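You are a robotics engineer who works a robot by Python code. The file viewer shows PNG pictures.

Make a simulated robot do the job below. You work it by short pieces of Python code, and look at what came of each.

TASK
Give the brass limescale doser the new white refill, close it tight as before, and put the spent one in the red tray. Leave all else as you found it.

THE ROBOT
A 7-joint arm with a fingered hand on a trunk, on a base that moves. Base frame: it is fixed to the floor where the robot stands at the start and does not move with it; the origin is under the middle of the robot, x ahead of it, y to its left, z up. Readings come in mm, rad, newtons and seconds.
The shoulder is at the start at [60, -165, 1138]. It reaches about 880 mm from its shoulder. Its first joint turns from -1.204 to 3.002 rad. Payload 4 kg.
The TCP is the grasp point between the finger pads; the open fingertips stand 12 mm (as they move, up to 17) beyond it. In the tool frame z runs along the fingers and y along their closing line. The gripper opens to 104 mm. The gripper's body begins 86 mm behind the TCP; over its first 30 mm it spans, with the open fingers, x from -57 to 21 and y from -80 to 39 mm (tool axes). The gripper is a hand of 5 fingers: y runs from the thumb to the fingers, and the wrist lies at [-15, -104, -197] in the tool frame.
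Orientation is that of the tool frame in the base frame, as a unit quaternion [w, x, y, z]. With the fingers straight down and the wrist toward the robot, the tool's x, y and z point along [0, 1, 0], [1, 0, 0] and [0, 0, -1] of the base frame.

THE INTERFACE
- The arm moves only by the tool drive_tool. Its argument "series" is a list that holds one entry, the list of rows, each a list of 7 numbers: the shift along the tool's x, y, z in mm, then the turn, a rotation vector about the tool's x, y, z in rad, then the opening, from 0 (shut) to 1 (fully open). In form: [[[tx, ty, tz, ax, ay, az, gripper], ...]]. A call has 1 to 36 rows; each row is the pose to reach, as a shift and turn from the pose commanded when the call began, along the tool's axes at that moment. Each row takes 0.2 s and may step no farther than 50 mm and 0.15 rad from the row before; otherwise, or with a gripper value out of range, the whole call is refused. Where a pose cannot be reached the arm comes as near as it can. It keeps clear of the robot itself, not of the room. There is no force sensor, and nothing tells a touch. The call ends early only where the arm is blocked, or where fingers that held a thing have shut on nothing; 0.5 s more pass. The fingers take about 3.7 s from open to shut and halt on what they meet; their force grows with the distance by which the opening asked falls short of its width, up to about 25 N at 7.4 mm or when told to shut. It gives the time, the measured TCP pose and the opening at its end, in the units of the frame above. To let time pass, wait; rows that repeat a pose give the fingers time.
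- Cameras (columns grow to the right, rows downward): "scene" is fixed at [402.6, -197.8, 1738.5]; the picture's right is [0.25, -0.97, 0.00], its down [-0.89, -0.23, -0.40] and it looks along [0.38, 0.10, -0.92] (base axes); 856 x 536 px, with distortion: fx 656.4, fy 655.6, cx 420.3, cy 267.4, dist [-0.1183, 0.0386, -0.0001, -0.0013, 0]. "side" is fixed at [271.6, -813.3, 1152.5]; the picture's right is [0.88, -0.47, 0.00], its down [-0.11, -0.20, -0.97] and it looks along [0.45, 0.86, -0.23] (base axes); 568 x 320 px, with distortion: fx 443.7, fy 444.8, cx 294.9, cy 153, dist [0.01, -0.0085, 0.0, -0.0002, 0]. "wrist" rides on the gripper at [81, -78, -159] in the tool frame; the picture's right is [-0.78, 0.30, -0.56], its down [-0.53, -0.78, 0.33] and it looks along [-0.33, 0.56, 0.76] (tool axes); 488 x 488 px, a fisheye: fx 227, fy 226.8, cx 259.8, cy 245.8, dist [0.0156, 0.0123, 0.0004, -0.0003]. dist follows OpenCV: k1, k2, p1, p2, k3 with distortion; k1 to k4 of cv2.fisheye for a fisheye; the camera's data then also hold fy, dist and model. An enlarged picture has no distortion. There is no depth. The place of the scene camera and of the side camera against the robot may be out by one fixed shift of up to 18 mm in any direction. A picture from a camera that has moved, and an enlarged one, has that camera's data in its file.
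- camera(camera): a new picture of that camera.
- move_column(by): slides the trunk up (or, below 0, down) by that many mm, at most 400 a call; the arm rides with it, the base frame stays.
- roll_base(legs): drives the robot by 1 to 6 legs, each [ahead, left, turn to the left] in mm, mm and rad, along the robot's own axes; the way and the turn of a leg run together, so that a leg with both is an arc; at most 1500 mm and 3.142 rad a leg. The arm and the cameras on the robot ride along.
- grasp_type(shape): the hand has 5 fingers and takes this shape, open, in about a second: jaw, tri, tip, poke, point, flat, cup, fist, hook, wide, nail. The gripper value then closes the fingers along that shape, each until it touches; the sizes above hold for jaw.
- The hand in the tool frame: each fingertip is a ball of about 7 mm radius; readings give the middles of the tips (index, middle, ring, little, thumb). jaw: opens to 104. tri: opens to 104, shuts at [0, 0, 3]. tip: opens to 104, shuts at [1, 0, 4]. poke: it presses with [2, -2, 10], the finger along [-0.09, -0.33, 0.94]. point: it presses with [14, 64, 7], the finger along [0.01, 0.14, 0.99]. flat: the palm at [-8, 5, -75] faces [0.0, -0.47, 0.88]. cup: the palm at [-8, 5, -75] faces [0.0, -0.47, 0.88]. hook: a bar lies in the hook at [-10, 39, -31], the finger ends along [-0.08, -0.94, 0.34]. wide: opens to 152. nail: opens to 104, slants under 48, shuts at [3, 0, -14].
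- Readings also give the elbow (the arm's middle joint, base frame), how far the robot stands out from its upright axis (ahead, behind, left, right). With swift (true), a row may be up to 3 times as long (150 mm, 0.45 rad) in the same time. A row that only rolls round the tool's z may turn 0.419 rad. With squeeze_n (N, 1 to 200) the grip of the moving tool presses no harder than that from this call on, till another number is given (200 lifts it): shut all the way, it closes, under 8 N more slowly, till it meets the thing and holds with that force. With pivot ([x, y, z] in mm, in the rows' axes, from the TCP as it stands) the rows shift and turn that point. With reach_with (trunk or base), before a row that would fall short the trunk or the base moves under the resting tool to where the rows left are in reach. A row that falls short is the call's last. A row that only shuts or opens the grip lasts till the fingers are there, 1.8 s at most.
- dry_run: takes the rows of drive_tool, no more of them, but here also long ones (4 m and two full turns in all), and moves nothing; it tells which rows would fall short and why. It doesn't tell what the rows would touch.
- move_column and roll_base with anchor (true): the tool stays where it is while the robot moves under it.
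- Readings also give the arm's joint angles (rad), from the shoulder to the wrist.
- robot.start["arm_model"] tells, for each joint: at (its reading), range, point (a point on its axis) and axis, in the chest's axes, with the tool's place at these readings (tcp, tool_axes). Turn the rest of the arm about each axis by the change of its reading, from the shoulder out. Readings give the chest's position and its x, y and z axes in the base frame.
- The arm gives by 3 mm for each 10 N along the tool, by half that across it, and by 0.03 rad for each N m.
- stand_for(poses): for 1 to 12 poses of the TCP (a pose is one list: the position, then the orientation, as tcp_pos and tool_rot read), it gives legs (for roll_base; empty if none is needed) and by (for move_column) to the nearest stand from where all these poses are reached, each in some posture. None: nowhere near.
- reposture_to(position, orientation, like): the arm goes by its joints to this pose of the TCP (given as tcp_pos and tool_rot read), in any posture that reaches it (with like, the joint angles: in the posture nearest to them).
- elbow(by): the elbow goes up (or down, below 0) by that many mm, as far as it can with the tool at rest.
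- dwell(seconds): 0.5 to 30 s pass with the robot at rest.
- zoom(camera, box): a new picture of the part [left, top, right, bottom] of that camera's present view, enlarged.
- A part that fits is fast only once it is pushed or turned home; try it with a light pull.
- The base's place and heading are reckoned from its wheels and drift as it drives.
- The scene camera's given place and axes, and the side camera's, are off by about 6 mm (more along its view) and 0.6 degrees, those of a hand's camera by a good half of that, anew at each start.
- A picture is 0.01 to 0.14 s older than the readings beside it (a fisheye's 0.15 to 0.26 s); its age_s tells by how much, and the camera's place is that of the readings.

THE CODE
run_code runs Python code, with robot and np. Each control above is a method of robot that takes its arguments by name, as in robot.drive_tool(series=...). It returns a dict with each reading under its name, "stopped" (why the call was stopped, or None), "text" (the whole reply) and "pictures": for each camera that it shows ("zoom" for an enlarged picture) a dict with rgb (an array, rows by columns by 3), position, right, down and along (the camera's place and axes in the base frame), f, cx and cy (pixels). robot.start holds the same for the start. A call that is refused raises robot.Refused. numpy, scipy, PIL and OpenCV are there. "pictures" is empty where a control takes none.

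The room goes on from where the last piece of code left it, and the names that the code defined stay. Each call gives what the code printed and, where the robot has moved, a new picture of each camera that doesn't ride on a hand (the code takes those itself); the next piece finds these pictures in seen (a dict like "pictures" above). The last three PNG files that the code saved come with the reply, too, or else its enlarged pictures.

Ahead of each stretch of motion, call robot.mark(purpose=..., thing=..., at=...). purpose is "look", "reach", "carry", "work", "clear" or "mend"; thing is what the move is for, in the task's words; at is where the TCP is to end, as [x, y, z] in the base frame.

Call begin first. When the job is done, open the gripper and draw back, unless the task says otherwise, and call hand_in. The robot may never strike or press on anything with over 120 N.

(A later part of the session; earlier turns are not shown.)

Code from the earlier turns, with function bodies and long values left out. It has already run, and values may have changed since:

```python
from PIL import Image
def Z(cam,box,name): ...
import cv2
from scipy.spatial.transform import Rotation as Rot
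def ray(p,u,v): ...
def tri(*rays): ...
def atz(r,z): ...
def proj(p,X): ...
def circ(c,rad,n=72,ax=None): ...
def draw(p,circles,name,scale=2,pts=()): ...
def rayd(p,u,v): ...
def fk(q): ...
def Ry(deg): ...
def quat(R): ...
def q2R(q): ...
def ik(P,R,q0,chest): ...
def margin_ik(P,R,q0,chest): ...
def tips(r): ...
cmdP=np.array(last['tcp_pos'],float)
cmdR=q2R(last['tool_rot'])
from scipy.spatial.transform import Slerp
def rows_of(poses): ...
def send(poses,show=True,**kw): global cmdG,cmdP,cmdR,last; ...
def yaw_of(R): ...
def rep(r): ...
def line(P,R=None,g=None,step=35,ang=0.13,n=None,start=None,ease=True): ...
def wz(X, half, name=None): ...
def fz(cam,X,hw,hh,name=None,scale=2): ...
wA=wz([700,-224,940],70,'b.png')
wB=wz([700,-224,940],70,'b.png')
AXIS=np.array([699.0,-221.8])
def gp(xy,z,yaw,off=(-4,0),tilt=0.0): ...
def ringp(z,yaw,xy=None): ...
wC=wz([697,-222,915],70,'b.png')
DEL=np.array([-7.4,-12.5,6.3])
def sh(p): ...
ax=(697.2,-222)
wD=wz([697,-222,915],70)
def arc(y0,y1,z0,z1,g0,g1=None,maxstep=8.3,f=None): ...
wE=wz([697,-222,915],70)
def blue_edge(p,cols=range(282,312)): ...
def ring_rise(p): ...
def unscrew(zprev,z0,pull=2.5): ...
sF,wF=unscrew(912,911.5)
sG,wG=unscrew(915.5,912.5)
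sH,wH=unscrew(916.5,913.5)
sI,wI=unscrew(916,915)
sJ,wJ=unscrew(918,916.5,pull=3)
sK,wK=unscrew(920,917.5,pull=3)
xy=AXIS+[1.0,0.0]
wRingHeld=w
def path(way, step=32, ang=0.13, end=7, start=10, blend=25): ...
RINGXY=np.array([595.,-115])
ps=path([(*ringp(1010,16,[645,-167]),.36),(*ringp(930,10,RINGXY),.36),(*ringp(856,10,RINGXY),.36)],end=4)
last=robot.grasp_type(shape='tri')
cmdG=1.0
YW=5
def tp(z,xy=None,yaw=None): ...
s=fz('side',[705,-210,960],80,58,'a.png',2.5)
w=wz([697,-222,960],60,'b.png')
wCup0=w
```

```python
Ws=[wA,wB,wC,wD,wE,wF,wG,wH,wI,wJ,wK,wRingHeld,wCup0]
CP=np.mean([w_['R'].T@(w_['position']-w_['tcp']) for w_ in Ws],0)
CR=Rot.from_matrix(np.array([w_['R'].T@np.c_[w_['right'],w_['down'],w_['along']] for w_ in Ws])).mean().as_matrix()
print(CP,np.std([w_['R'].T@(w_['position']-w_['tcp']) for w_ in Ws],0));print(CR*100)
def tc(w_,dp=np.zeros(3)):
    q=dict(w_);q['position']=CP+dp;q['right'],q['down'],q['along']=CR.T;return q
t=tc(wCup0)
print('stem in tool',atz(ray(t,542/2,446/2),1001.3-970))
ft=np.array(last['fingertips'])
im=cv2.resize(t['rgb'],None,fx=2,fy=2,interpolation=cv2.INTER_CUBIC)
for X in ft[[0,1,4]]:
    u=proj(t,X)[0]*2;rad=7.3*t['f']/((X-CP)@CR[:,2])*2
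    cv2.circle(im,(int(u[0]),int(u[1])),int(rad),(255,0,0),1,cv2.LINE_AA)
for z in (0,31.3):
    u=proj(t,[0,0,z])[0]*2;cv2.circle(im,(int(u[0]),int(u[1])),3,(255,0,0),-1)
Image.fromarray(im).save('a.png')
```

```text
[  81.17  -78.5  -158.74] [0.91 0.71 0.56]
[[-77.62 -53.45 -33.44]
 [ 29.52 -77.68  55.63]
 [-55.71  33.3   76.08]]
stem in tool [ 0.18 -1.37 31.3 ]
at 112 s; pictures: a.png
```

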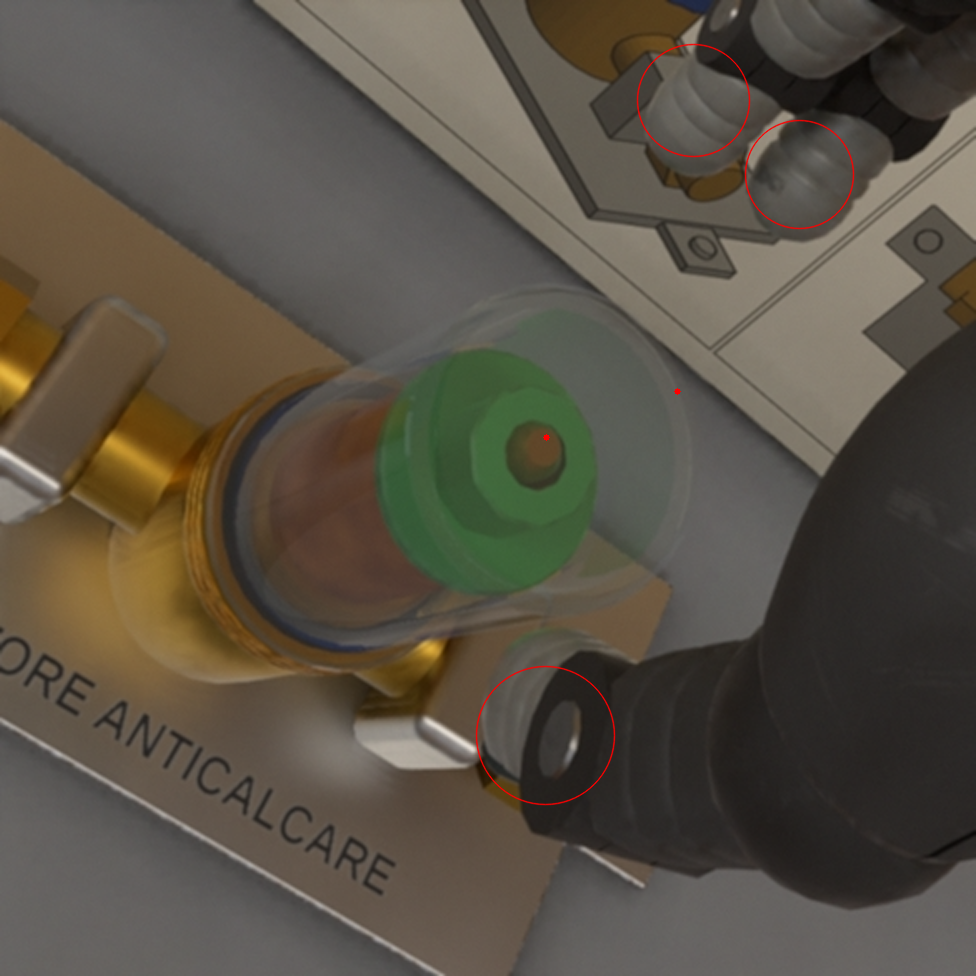

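```python
AX2=np.array([698.1,-221.8])
def tp(z,xy=None,yaw=None): return gp(AX2 if xy is None else xy,z,YW if yaw is None else yaw,(0,0))
send(path([(*tp(962),0.55)]),show=False)
send([(*tp(962),0.30)],squeeze_n=14)
sCupG=fz('side',[705,-210,940],70,48,'c.png',2.5)
wCupG=wz([697,-222,945],60)
robot.mark(purpose='carry',thing='clear cup of the limescale doser',at=tp(1050)[0].tolist())
send(line(*tp(982),step=7))
s=fz('side',[705,-210,940],70,48,'a.png',2.5);sCup1=s
w=wz([697,-222,950],60,'b.png');wCup1=w
```

```text
t 115.0 tcp [695.1, -219.2, 963.1] err [-3.   2.6  1.1] yaw 5.0 roterr deg [-0.32 -0.01  0.03] w 36.4 
  tips [[9.1, 25.7, 3.6], [-8.6, 25.8, 2.0], [-24.5, -7.4, -61.1], [-35.6, -8.8, -66.0], [0.2, -25.0, 2.7]] 
  q [1.768, 1.086, -2.056, 1.967, -2.206, 0.855, -2.056] chest [148.9, -4.4, 1239.2]
t 116.2 tcp [696.1, -220.2, 983.5] err [-2.   1.6  1.5] yaw 4.9 roterr deg [-0.32 -0.01 -0.06] w 36.0 
  tips [[9.1, 25.7, 3.6], [-8.9, 26.1, 4.0], [-25.3, -4.1, -65.5], [-37.0, -6.1, -71.3], [-0.1, -24.2, 2.8]] 
  q [1.806, 1.094, -2.037, 1.979, -2.152, 0.888, -2.093] chest [148.8, -4.5, 1239.2]
at 116 s; pictures: scene, side, c.png, a.png, b.png
```

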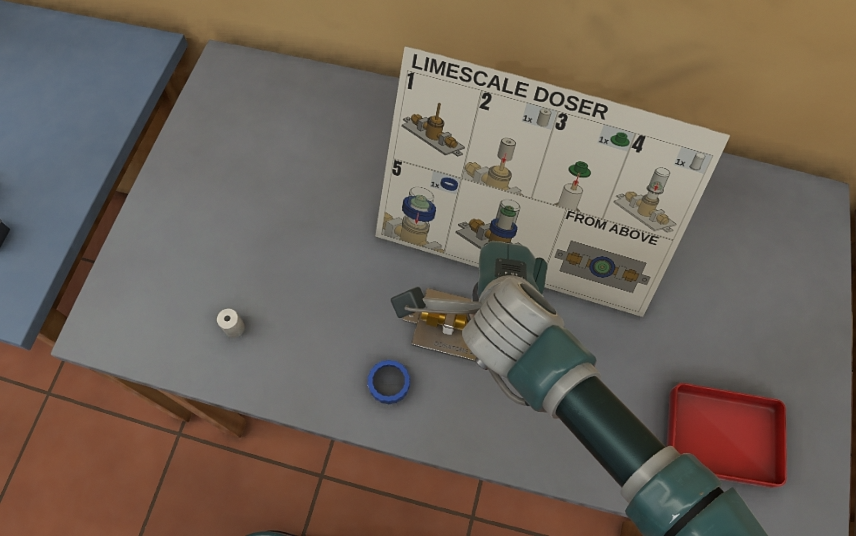

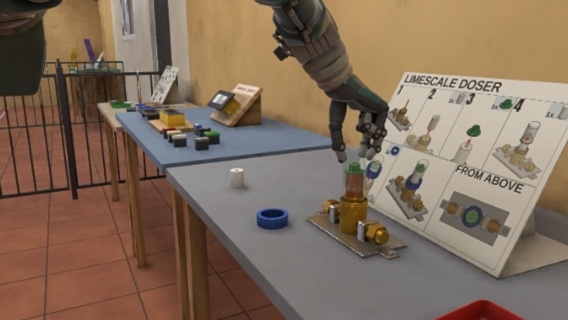

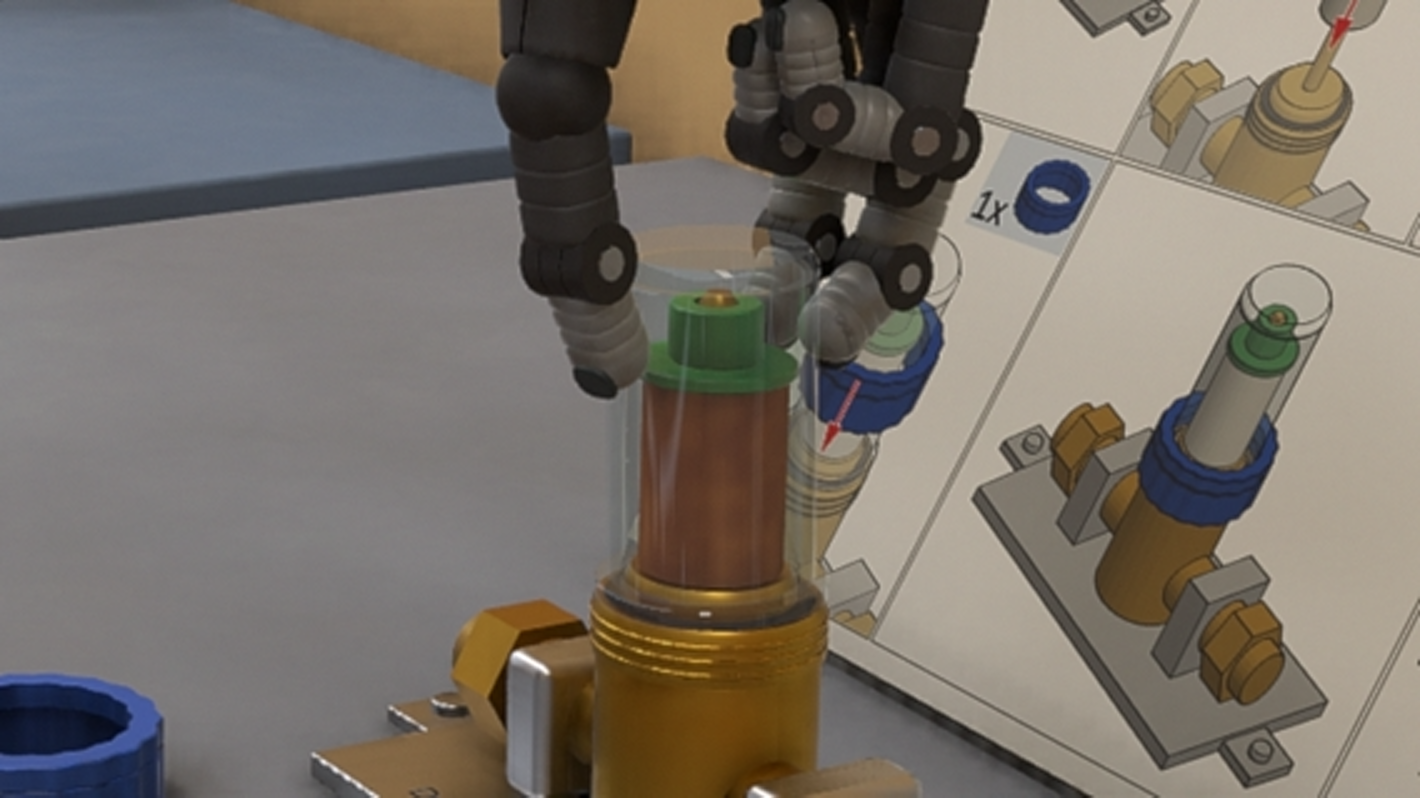

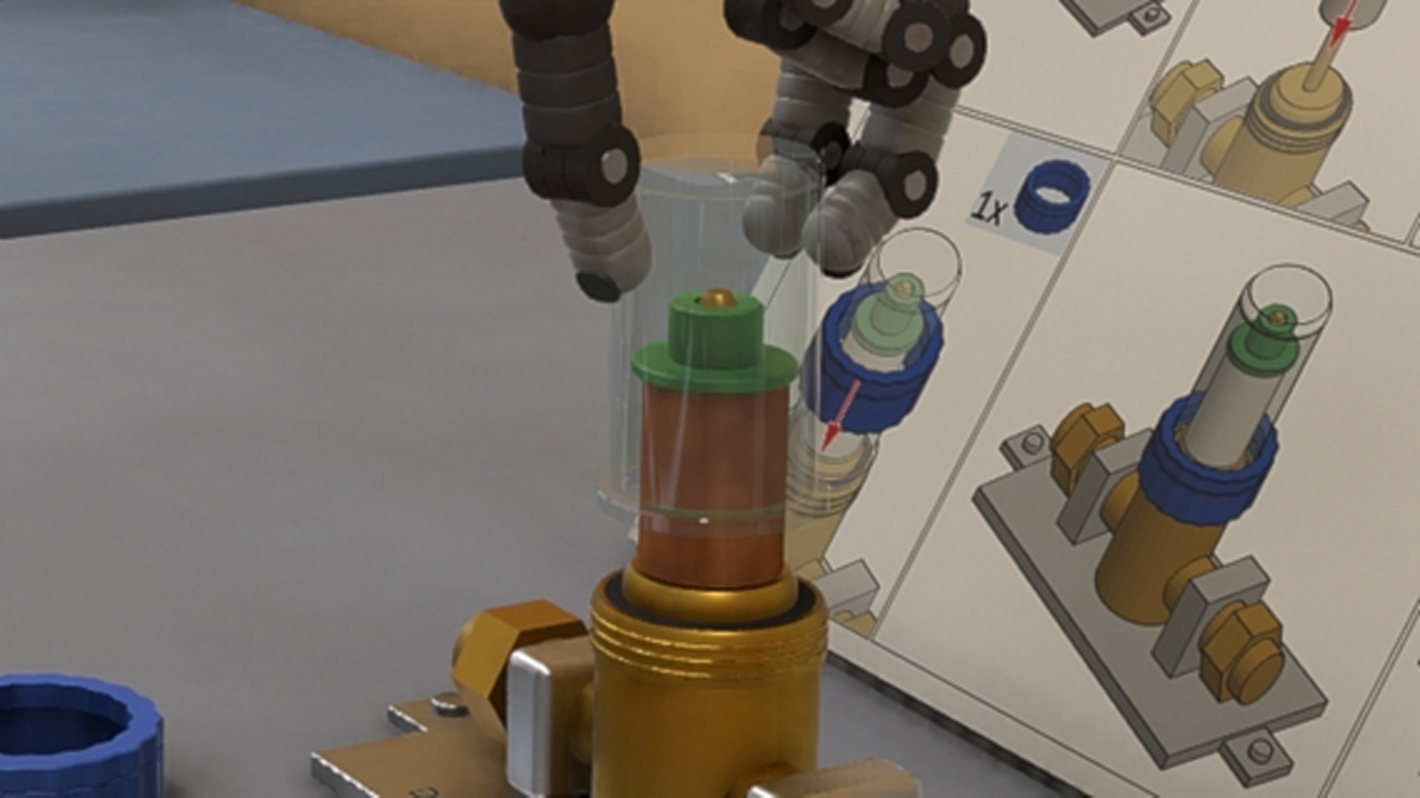

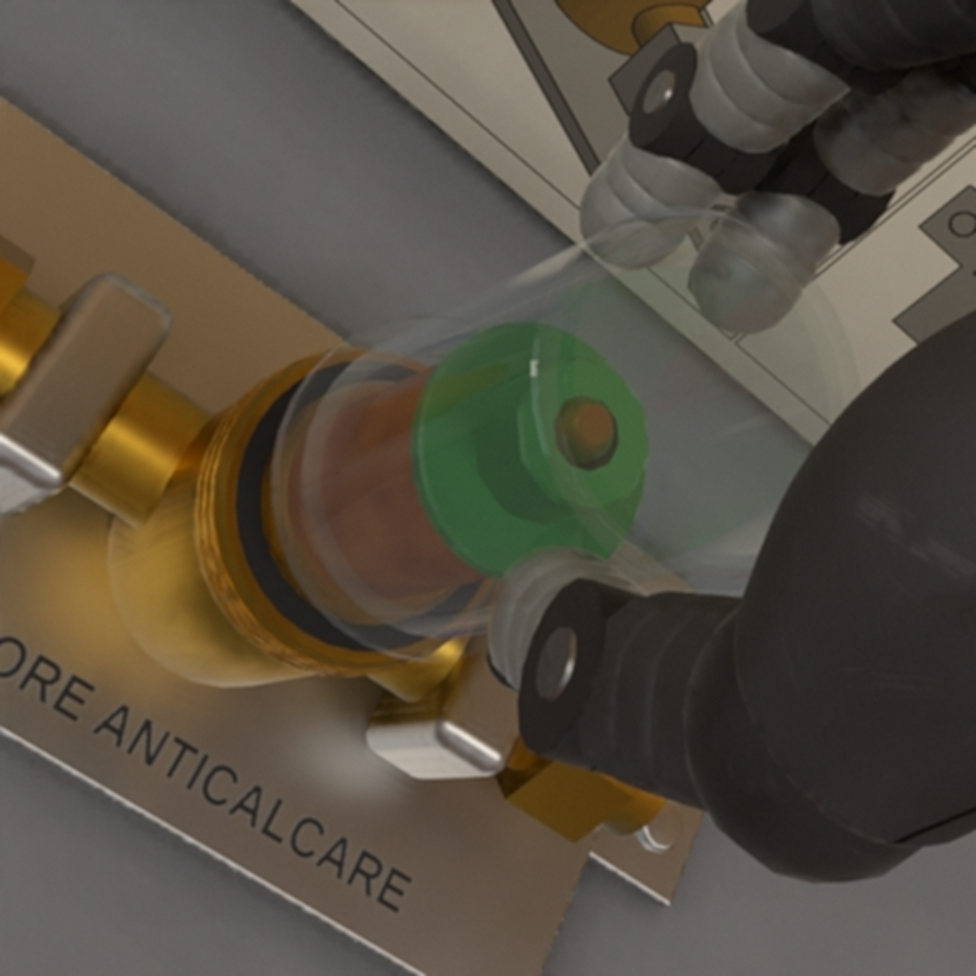

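```python
send(line(*tp(1041),step=14))
s=fz('side',[705,-210,965],80,58,'a.png',2.5);sCup2=s
wCup2=wz([697,-222,990],60,'b.png')
zz=fz('side',[705,-210,930],40,30)
draw(sh(zz),[((*ax,906.5),21.5),((*ax,906.5),24.5),((*ax,914),15),((*ax,954),17),((*ax,956.5),17),((*ax,968),9.7),((*ax,970),2.5)],'c.png',2.5)
```

```text
t 117.8 tcp [695.6, -221.6, 1041.4] err [-2.5  0.2  0.4] yaw 5.0 roterr deg [-0.32 -0.01  0.03] w 36.0 
  tips [[9.1, 25.7, 3.6], [-8.9, 26.1, 4.0], [-25.3, -4.1, -65.5], [-37.0, -6.1, -71.3], [-0.1, -24.2, 2.8]] 
  q [1.939, 1.11, -2.009, 1.995, -1.991, 0.977, -2.189] chest [147.4, -3.8, 1238.7]
at 118 s; pictures: scene, side, a.png, b.png, c.png
```

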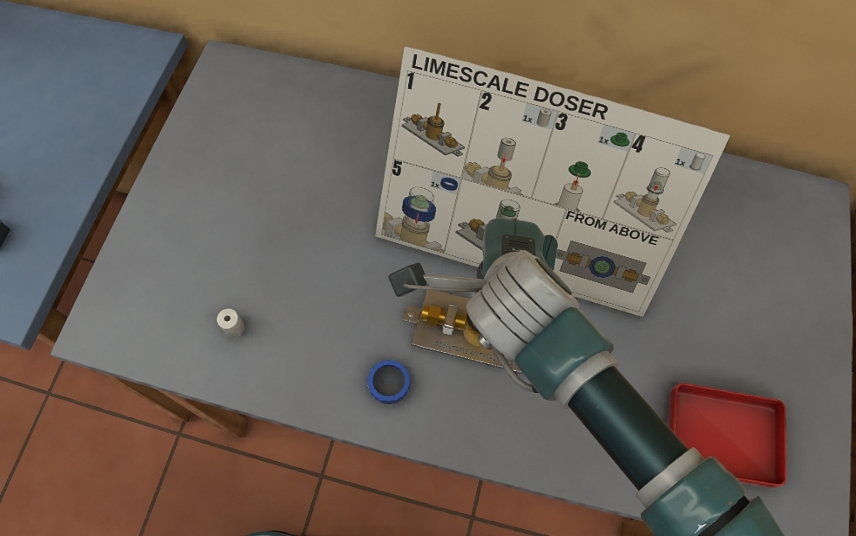

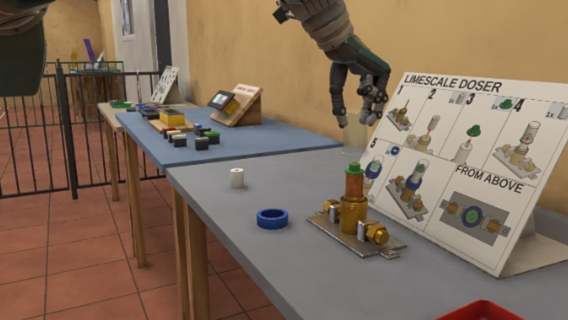

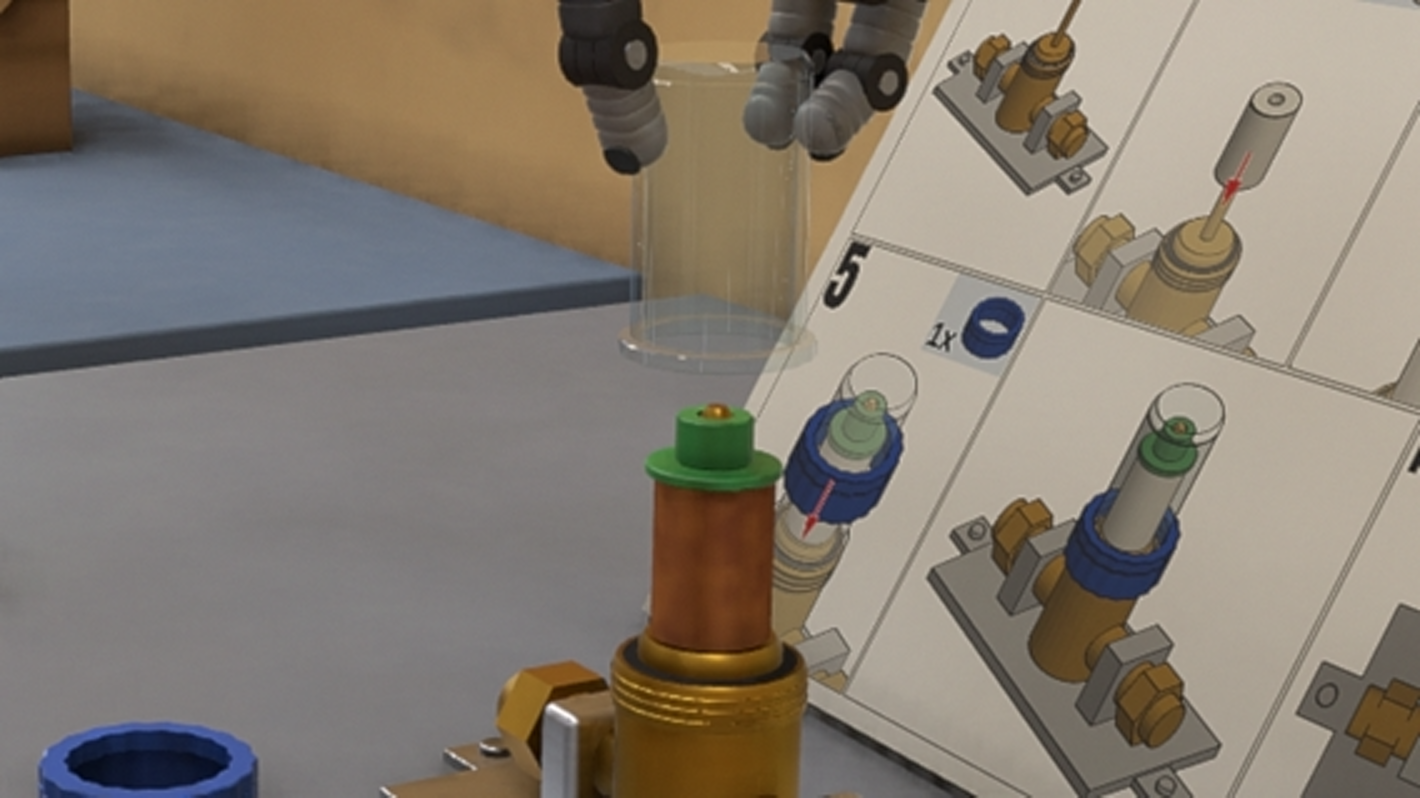

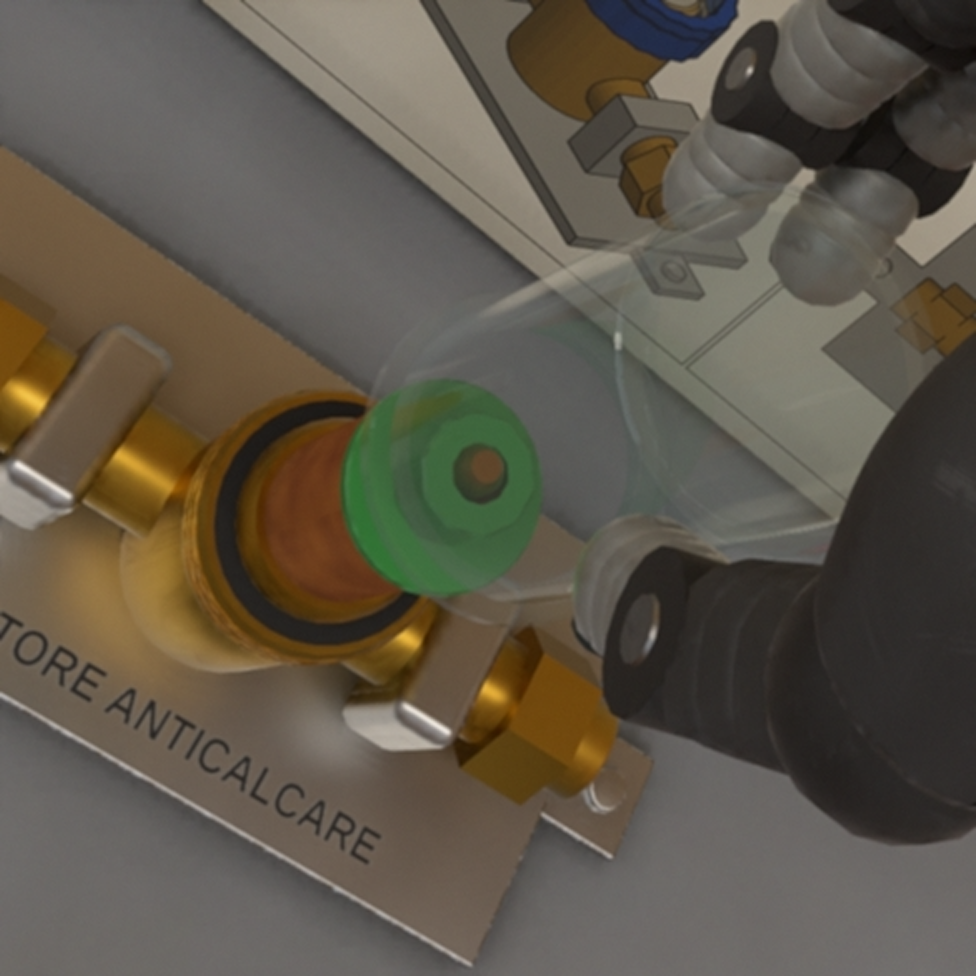

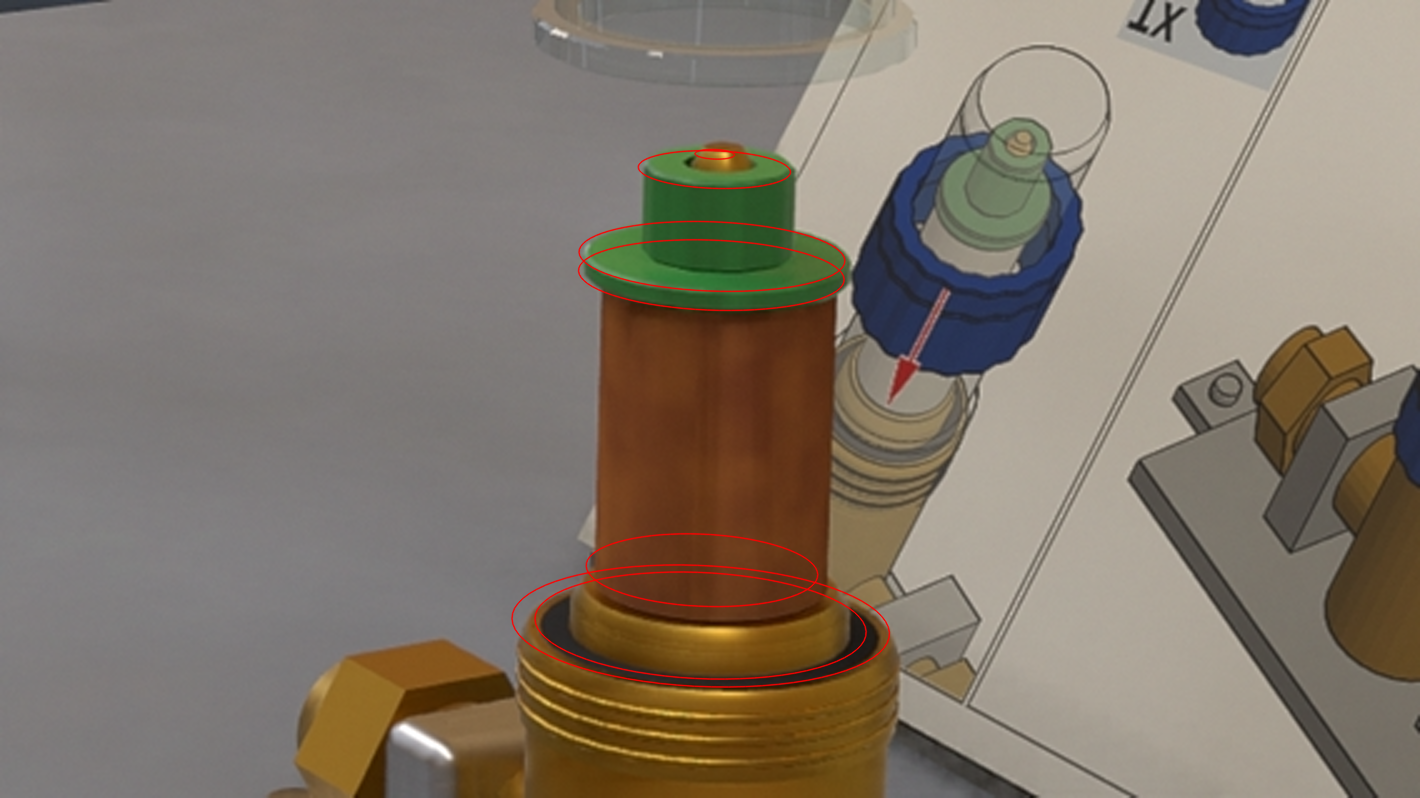

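```python
DEL=np.array([-8.4,-12.0,6.3])
CUPXY=np.array([605.,-325]);CUPYAW=0
def go(ps,**kw):
    d=robot.dry_run(series=[rows_of(ps)])['text']
    if 'every row' not in d: print(d);raise Exception('not in reach')
    return send(ps,**kw)
robot.mark(purpose='carry',thing='clear cup of the limescale doser',at=tp(898,CUPXY)[0].tolist())
go(path([(*tp(1042,[645,-281],2),.3),(*tp(975,CUPXY,CUPYAW),.3),(*tp(898,CUPXY,CUPYAW),.3)],end=4))
s=fz('side',np.r_[CUPXY,875]-DEL,70,48)
draw(sh(s),[((CUPXY[0]-1.5,CUPXY[1],841.3),24)],'a.png',2.5)
w=wz([*CUPXY,870],60,'b.png')
```

```text
t 120.8 tcp [602.1, -324.7, 898.5] err [-2.9  0.3  0.5] yaw 0.0 roterr deg [0.24 0.08 0.  ] w 35.9 
  tips [[9.1, 25.7, 3.6], [-8.9, 26.1, 4.0], [-25.3, -4.1, -65.5], [-37.0, -6.1, -71.3], [-0.1, -24.2, 2.8]] 
  q [1.667, 1.468, -2.145, 2.093, -2.419, 0.719, -2.094] chest [145.8, -5.1, 1238.1]
at 121 s; pictures: scene, side, a.png, b.png
```

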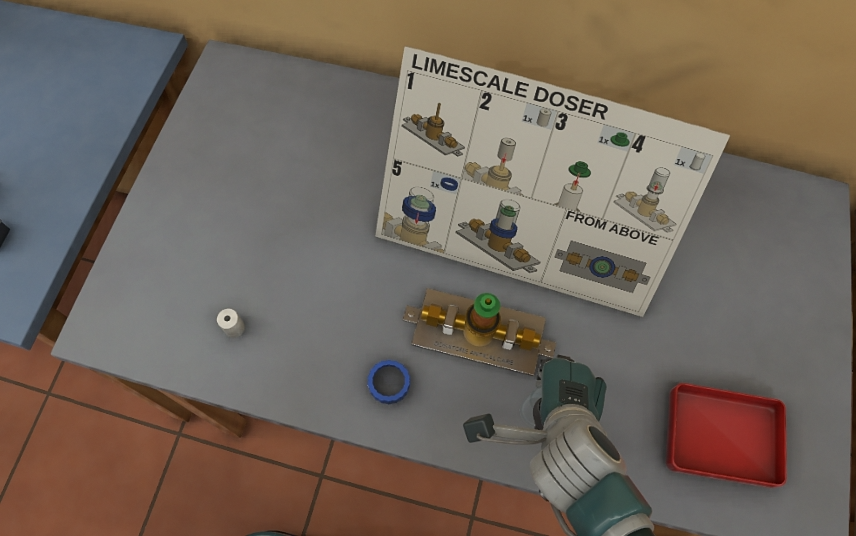

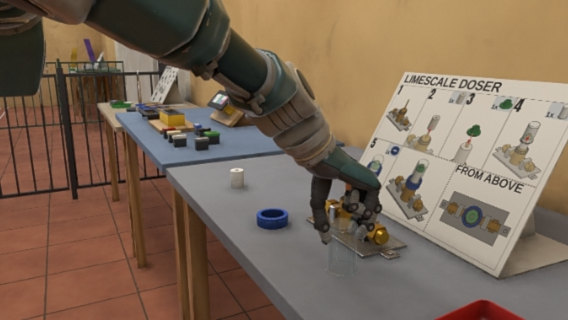

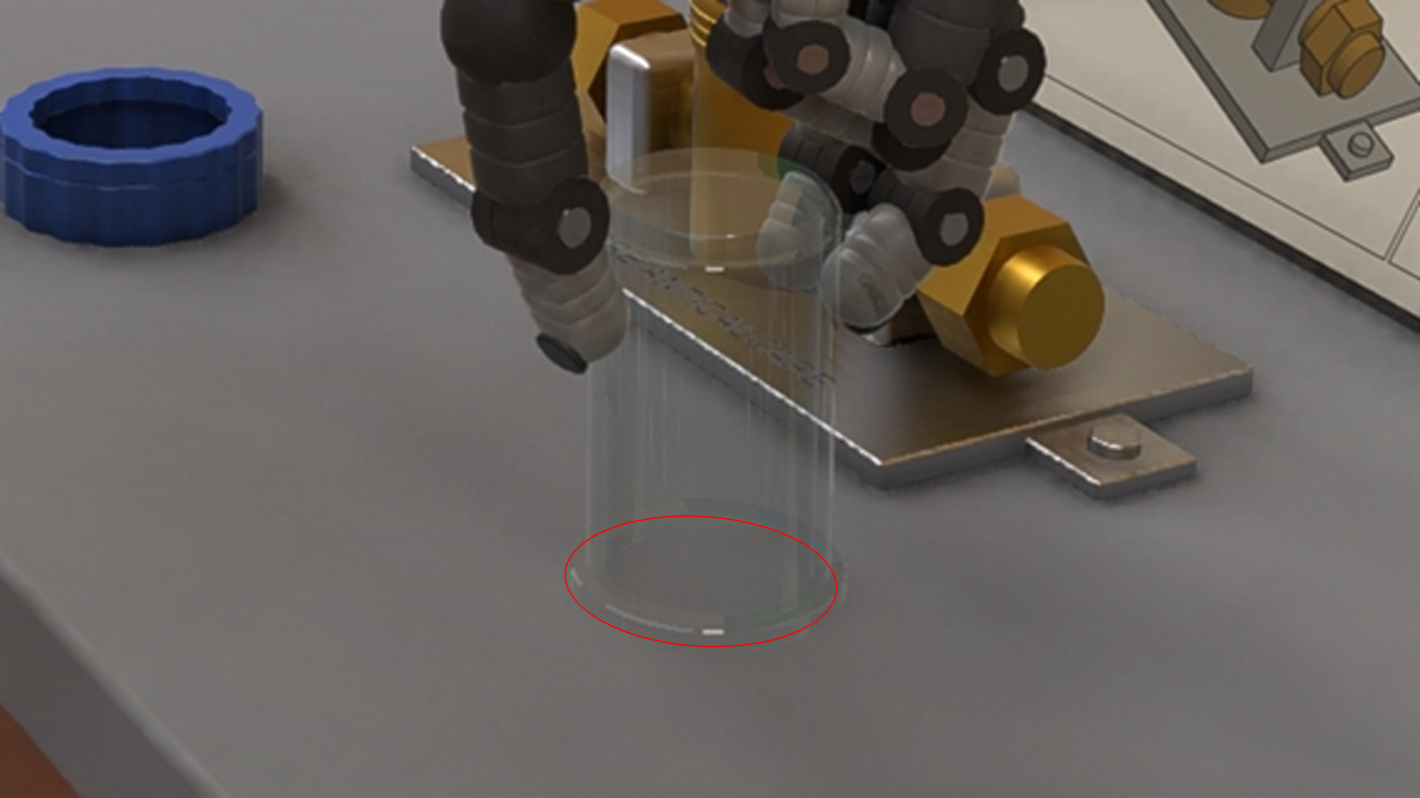

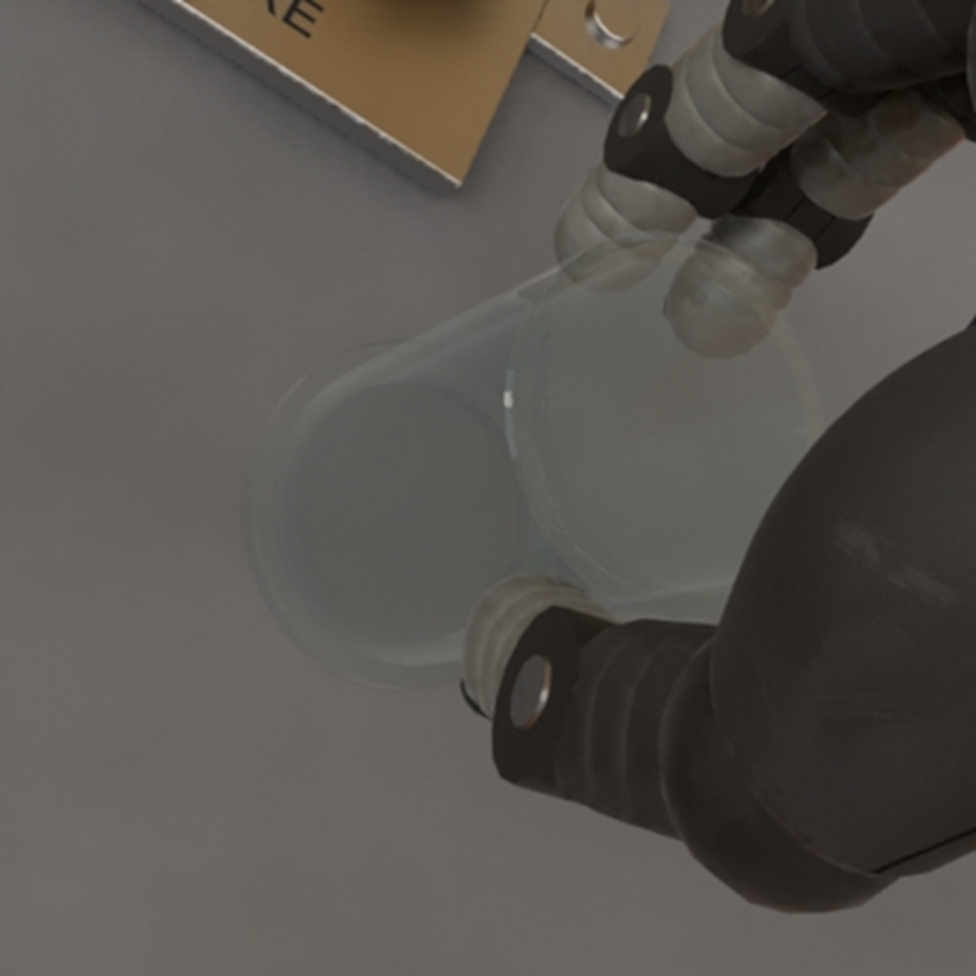

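```python
robot.mark(purpose='clear',thing='clear cup of the limescale doser',at=tp(945,CUPXY)[0].tolist())
send([(*tp(897.2,CUPXY,CUPYAW),0.30),(*tp(897.2,CUPXY,CUPYAW),0.55)],show=False)
robot.mark(purpose='reach',thing='green retainer of the limescale doser',at=tp(966.5)[0].tolist())
go(path([(*tp(965,CUPXY,CUPYAW),.55),(*tp(1005,[660,-264],3),.48),(*tp(1005),.40),(*tp(970),.34)],end=5))
s=fz('side',[705,-210,955],45,30,'a.png',2.5)
w=wz([697,-222,965],45,'b.png');wGr0=w
```

```text
t 125.5 tcp [695.2, -220.7, 971.5] err [-2.9  1.1  1.5] yaw 4.9 roterr deg [-0.01  0.16 -0.06] w 33.5 
  tips [[9.0, 25.4, 3.9], [-9.5, 24.5, 3.9], [-24.8, -6.7, -55.7], [-36.5, -8.5, -61.7], [0.5, -24.4, 2.9]] 
  q [1.738, 1.101, -1.988, 1.972, -2.182, 0.888, -2.093] chest [147.7, -4.4, 1237.3]
at 126 s; pictures: scene, side, a.png, b.png
```

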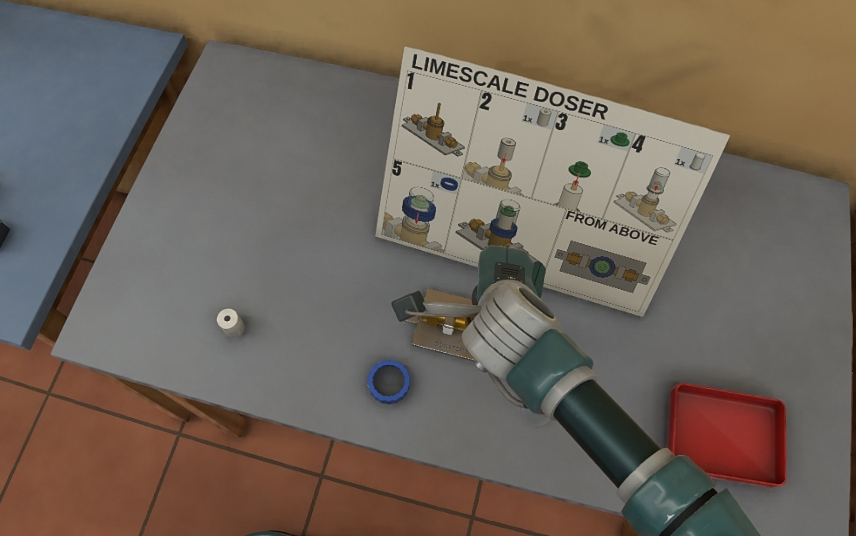

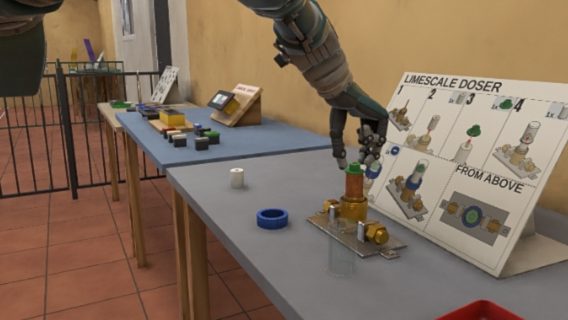

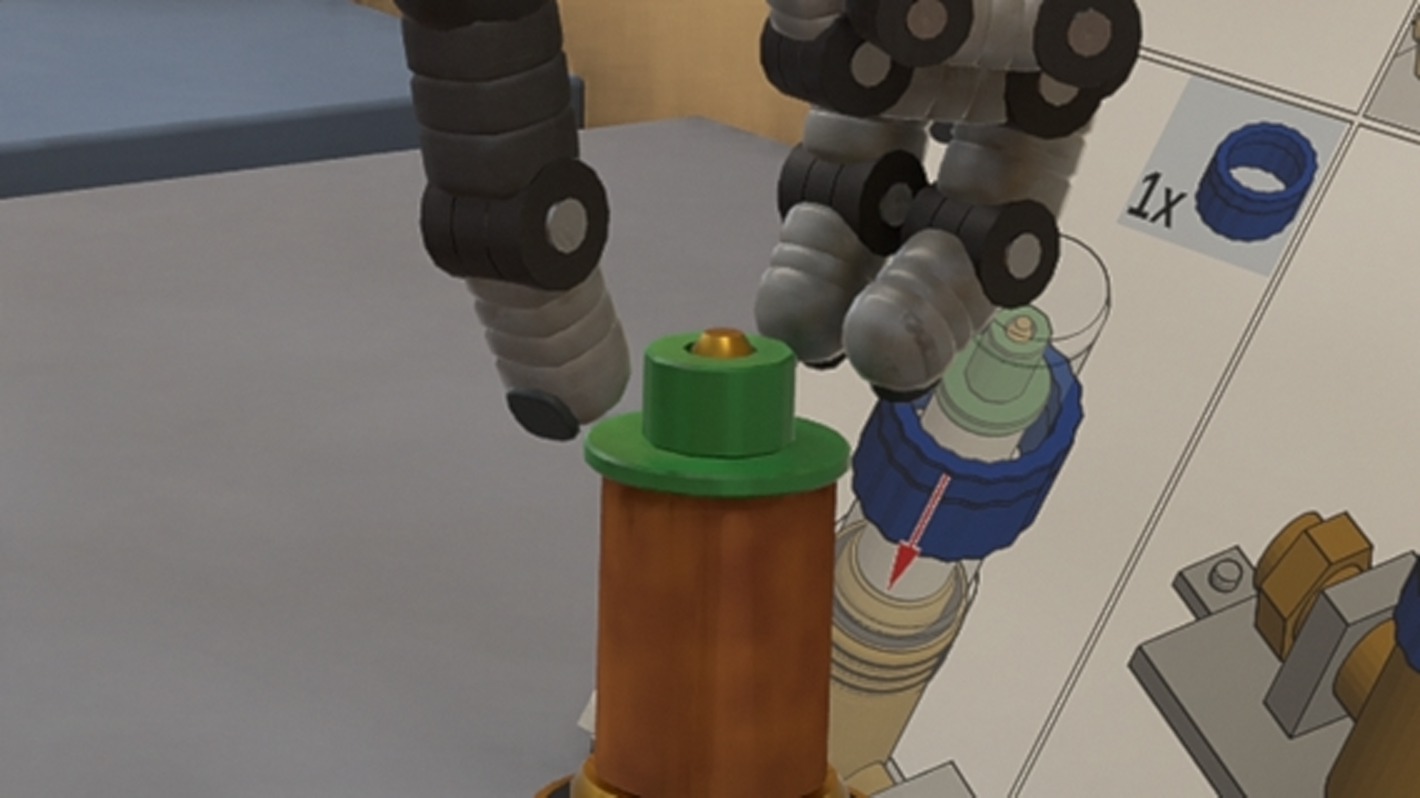

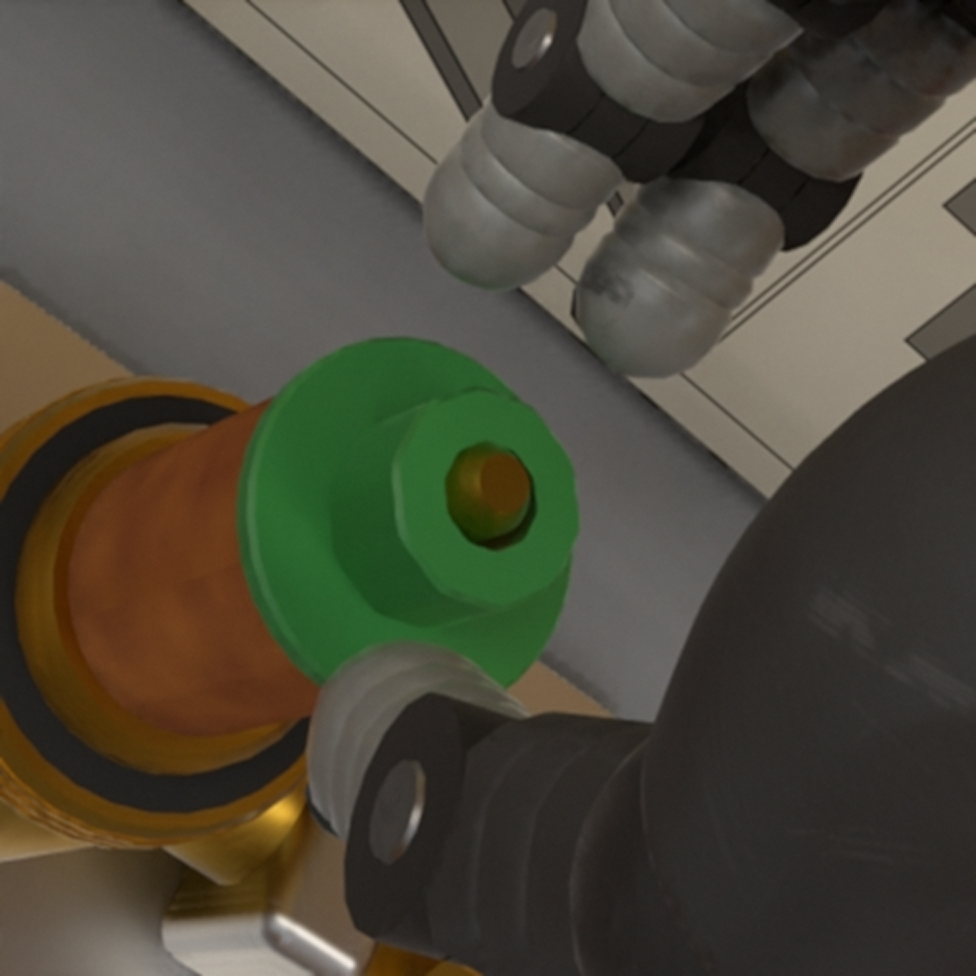

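```python
print(atz(ray(tc(wGr0),504/2,482/2),971.5-971))
send([(*tp(966),0.30),(*tp(966),0.05)],squeeze_n=9)
sGrG=fz('side',[705,-210,955],45,30,'c.png',2.5);wGrG=wz([697,-222,965],45)
robot.mark(purpose='carry',thing='green retainer of the limescale doser',at=tp(992)[0].tolist())
send(line(*tp(992),step=7))
sGr1=fz('side',[705,-210,965],45,30,'a.png',2.5)
wGr1=wz([697,-222,980],45,'b.png')
```

```text
[ 0.41 -0.65  0.5 ]
t 126.8 tcp [696.5, -221.5, 967.4] err [-1.6  0.3  1.4] yaw 4.9 roterr deg [ 0.    0.   -0.06] w 15.6 
  tips [[9.2, 13.9, 3.6], [-9.0, 14.8, 3.2], [-25.1, -7.0, -58.9], [-36.1, -8.3, -65.0], [1.1, -13.3, 2.0]] 
  q [1.73, 1.098, -1.99, 1.967, -2.19, 0.881, -2.087] chest [147.6, -4.4, 1237.3]
t 128.2 tcp [696.6, -220.9, 993.8] err [-1.5  0.9  1.8] yaw 4.8 roterr deg [ 0.07  0.25 -0.22] w 11.7 
  tips [[9.1, 13.0, 3.6], [-8.0, 13.5, 3.6], [-25.6, -3.7, -65.8], [-37.2, -5.3, -71.4], [1.0, -13.4, 2.7]] 
  q [1.777, 1.11, -1.963, 1.981, -2.121, 0.927, -2.133] chest [147.6, -4.5, 1237.3]
at 128 s; pictures: scene, side, c.png, a.png, b.png
```

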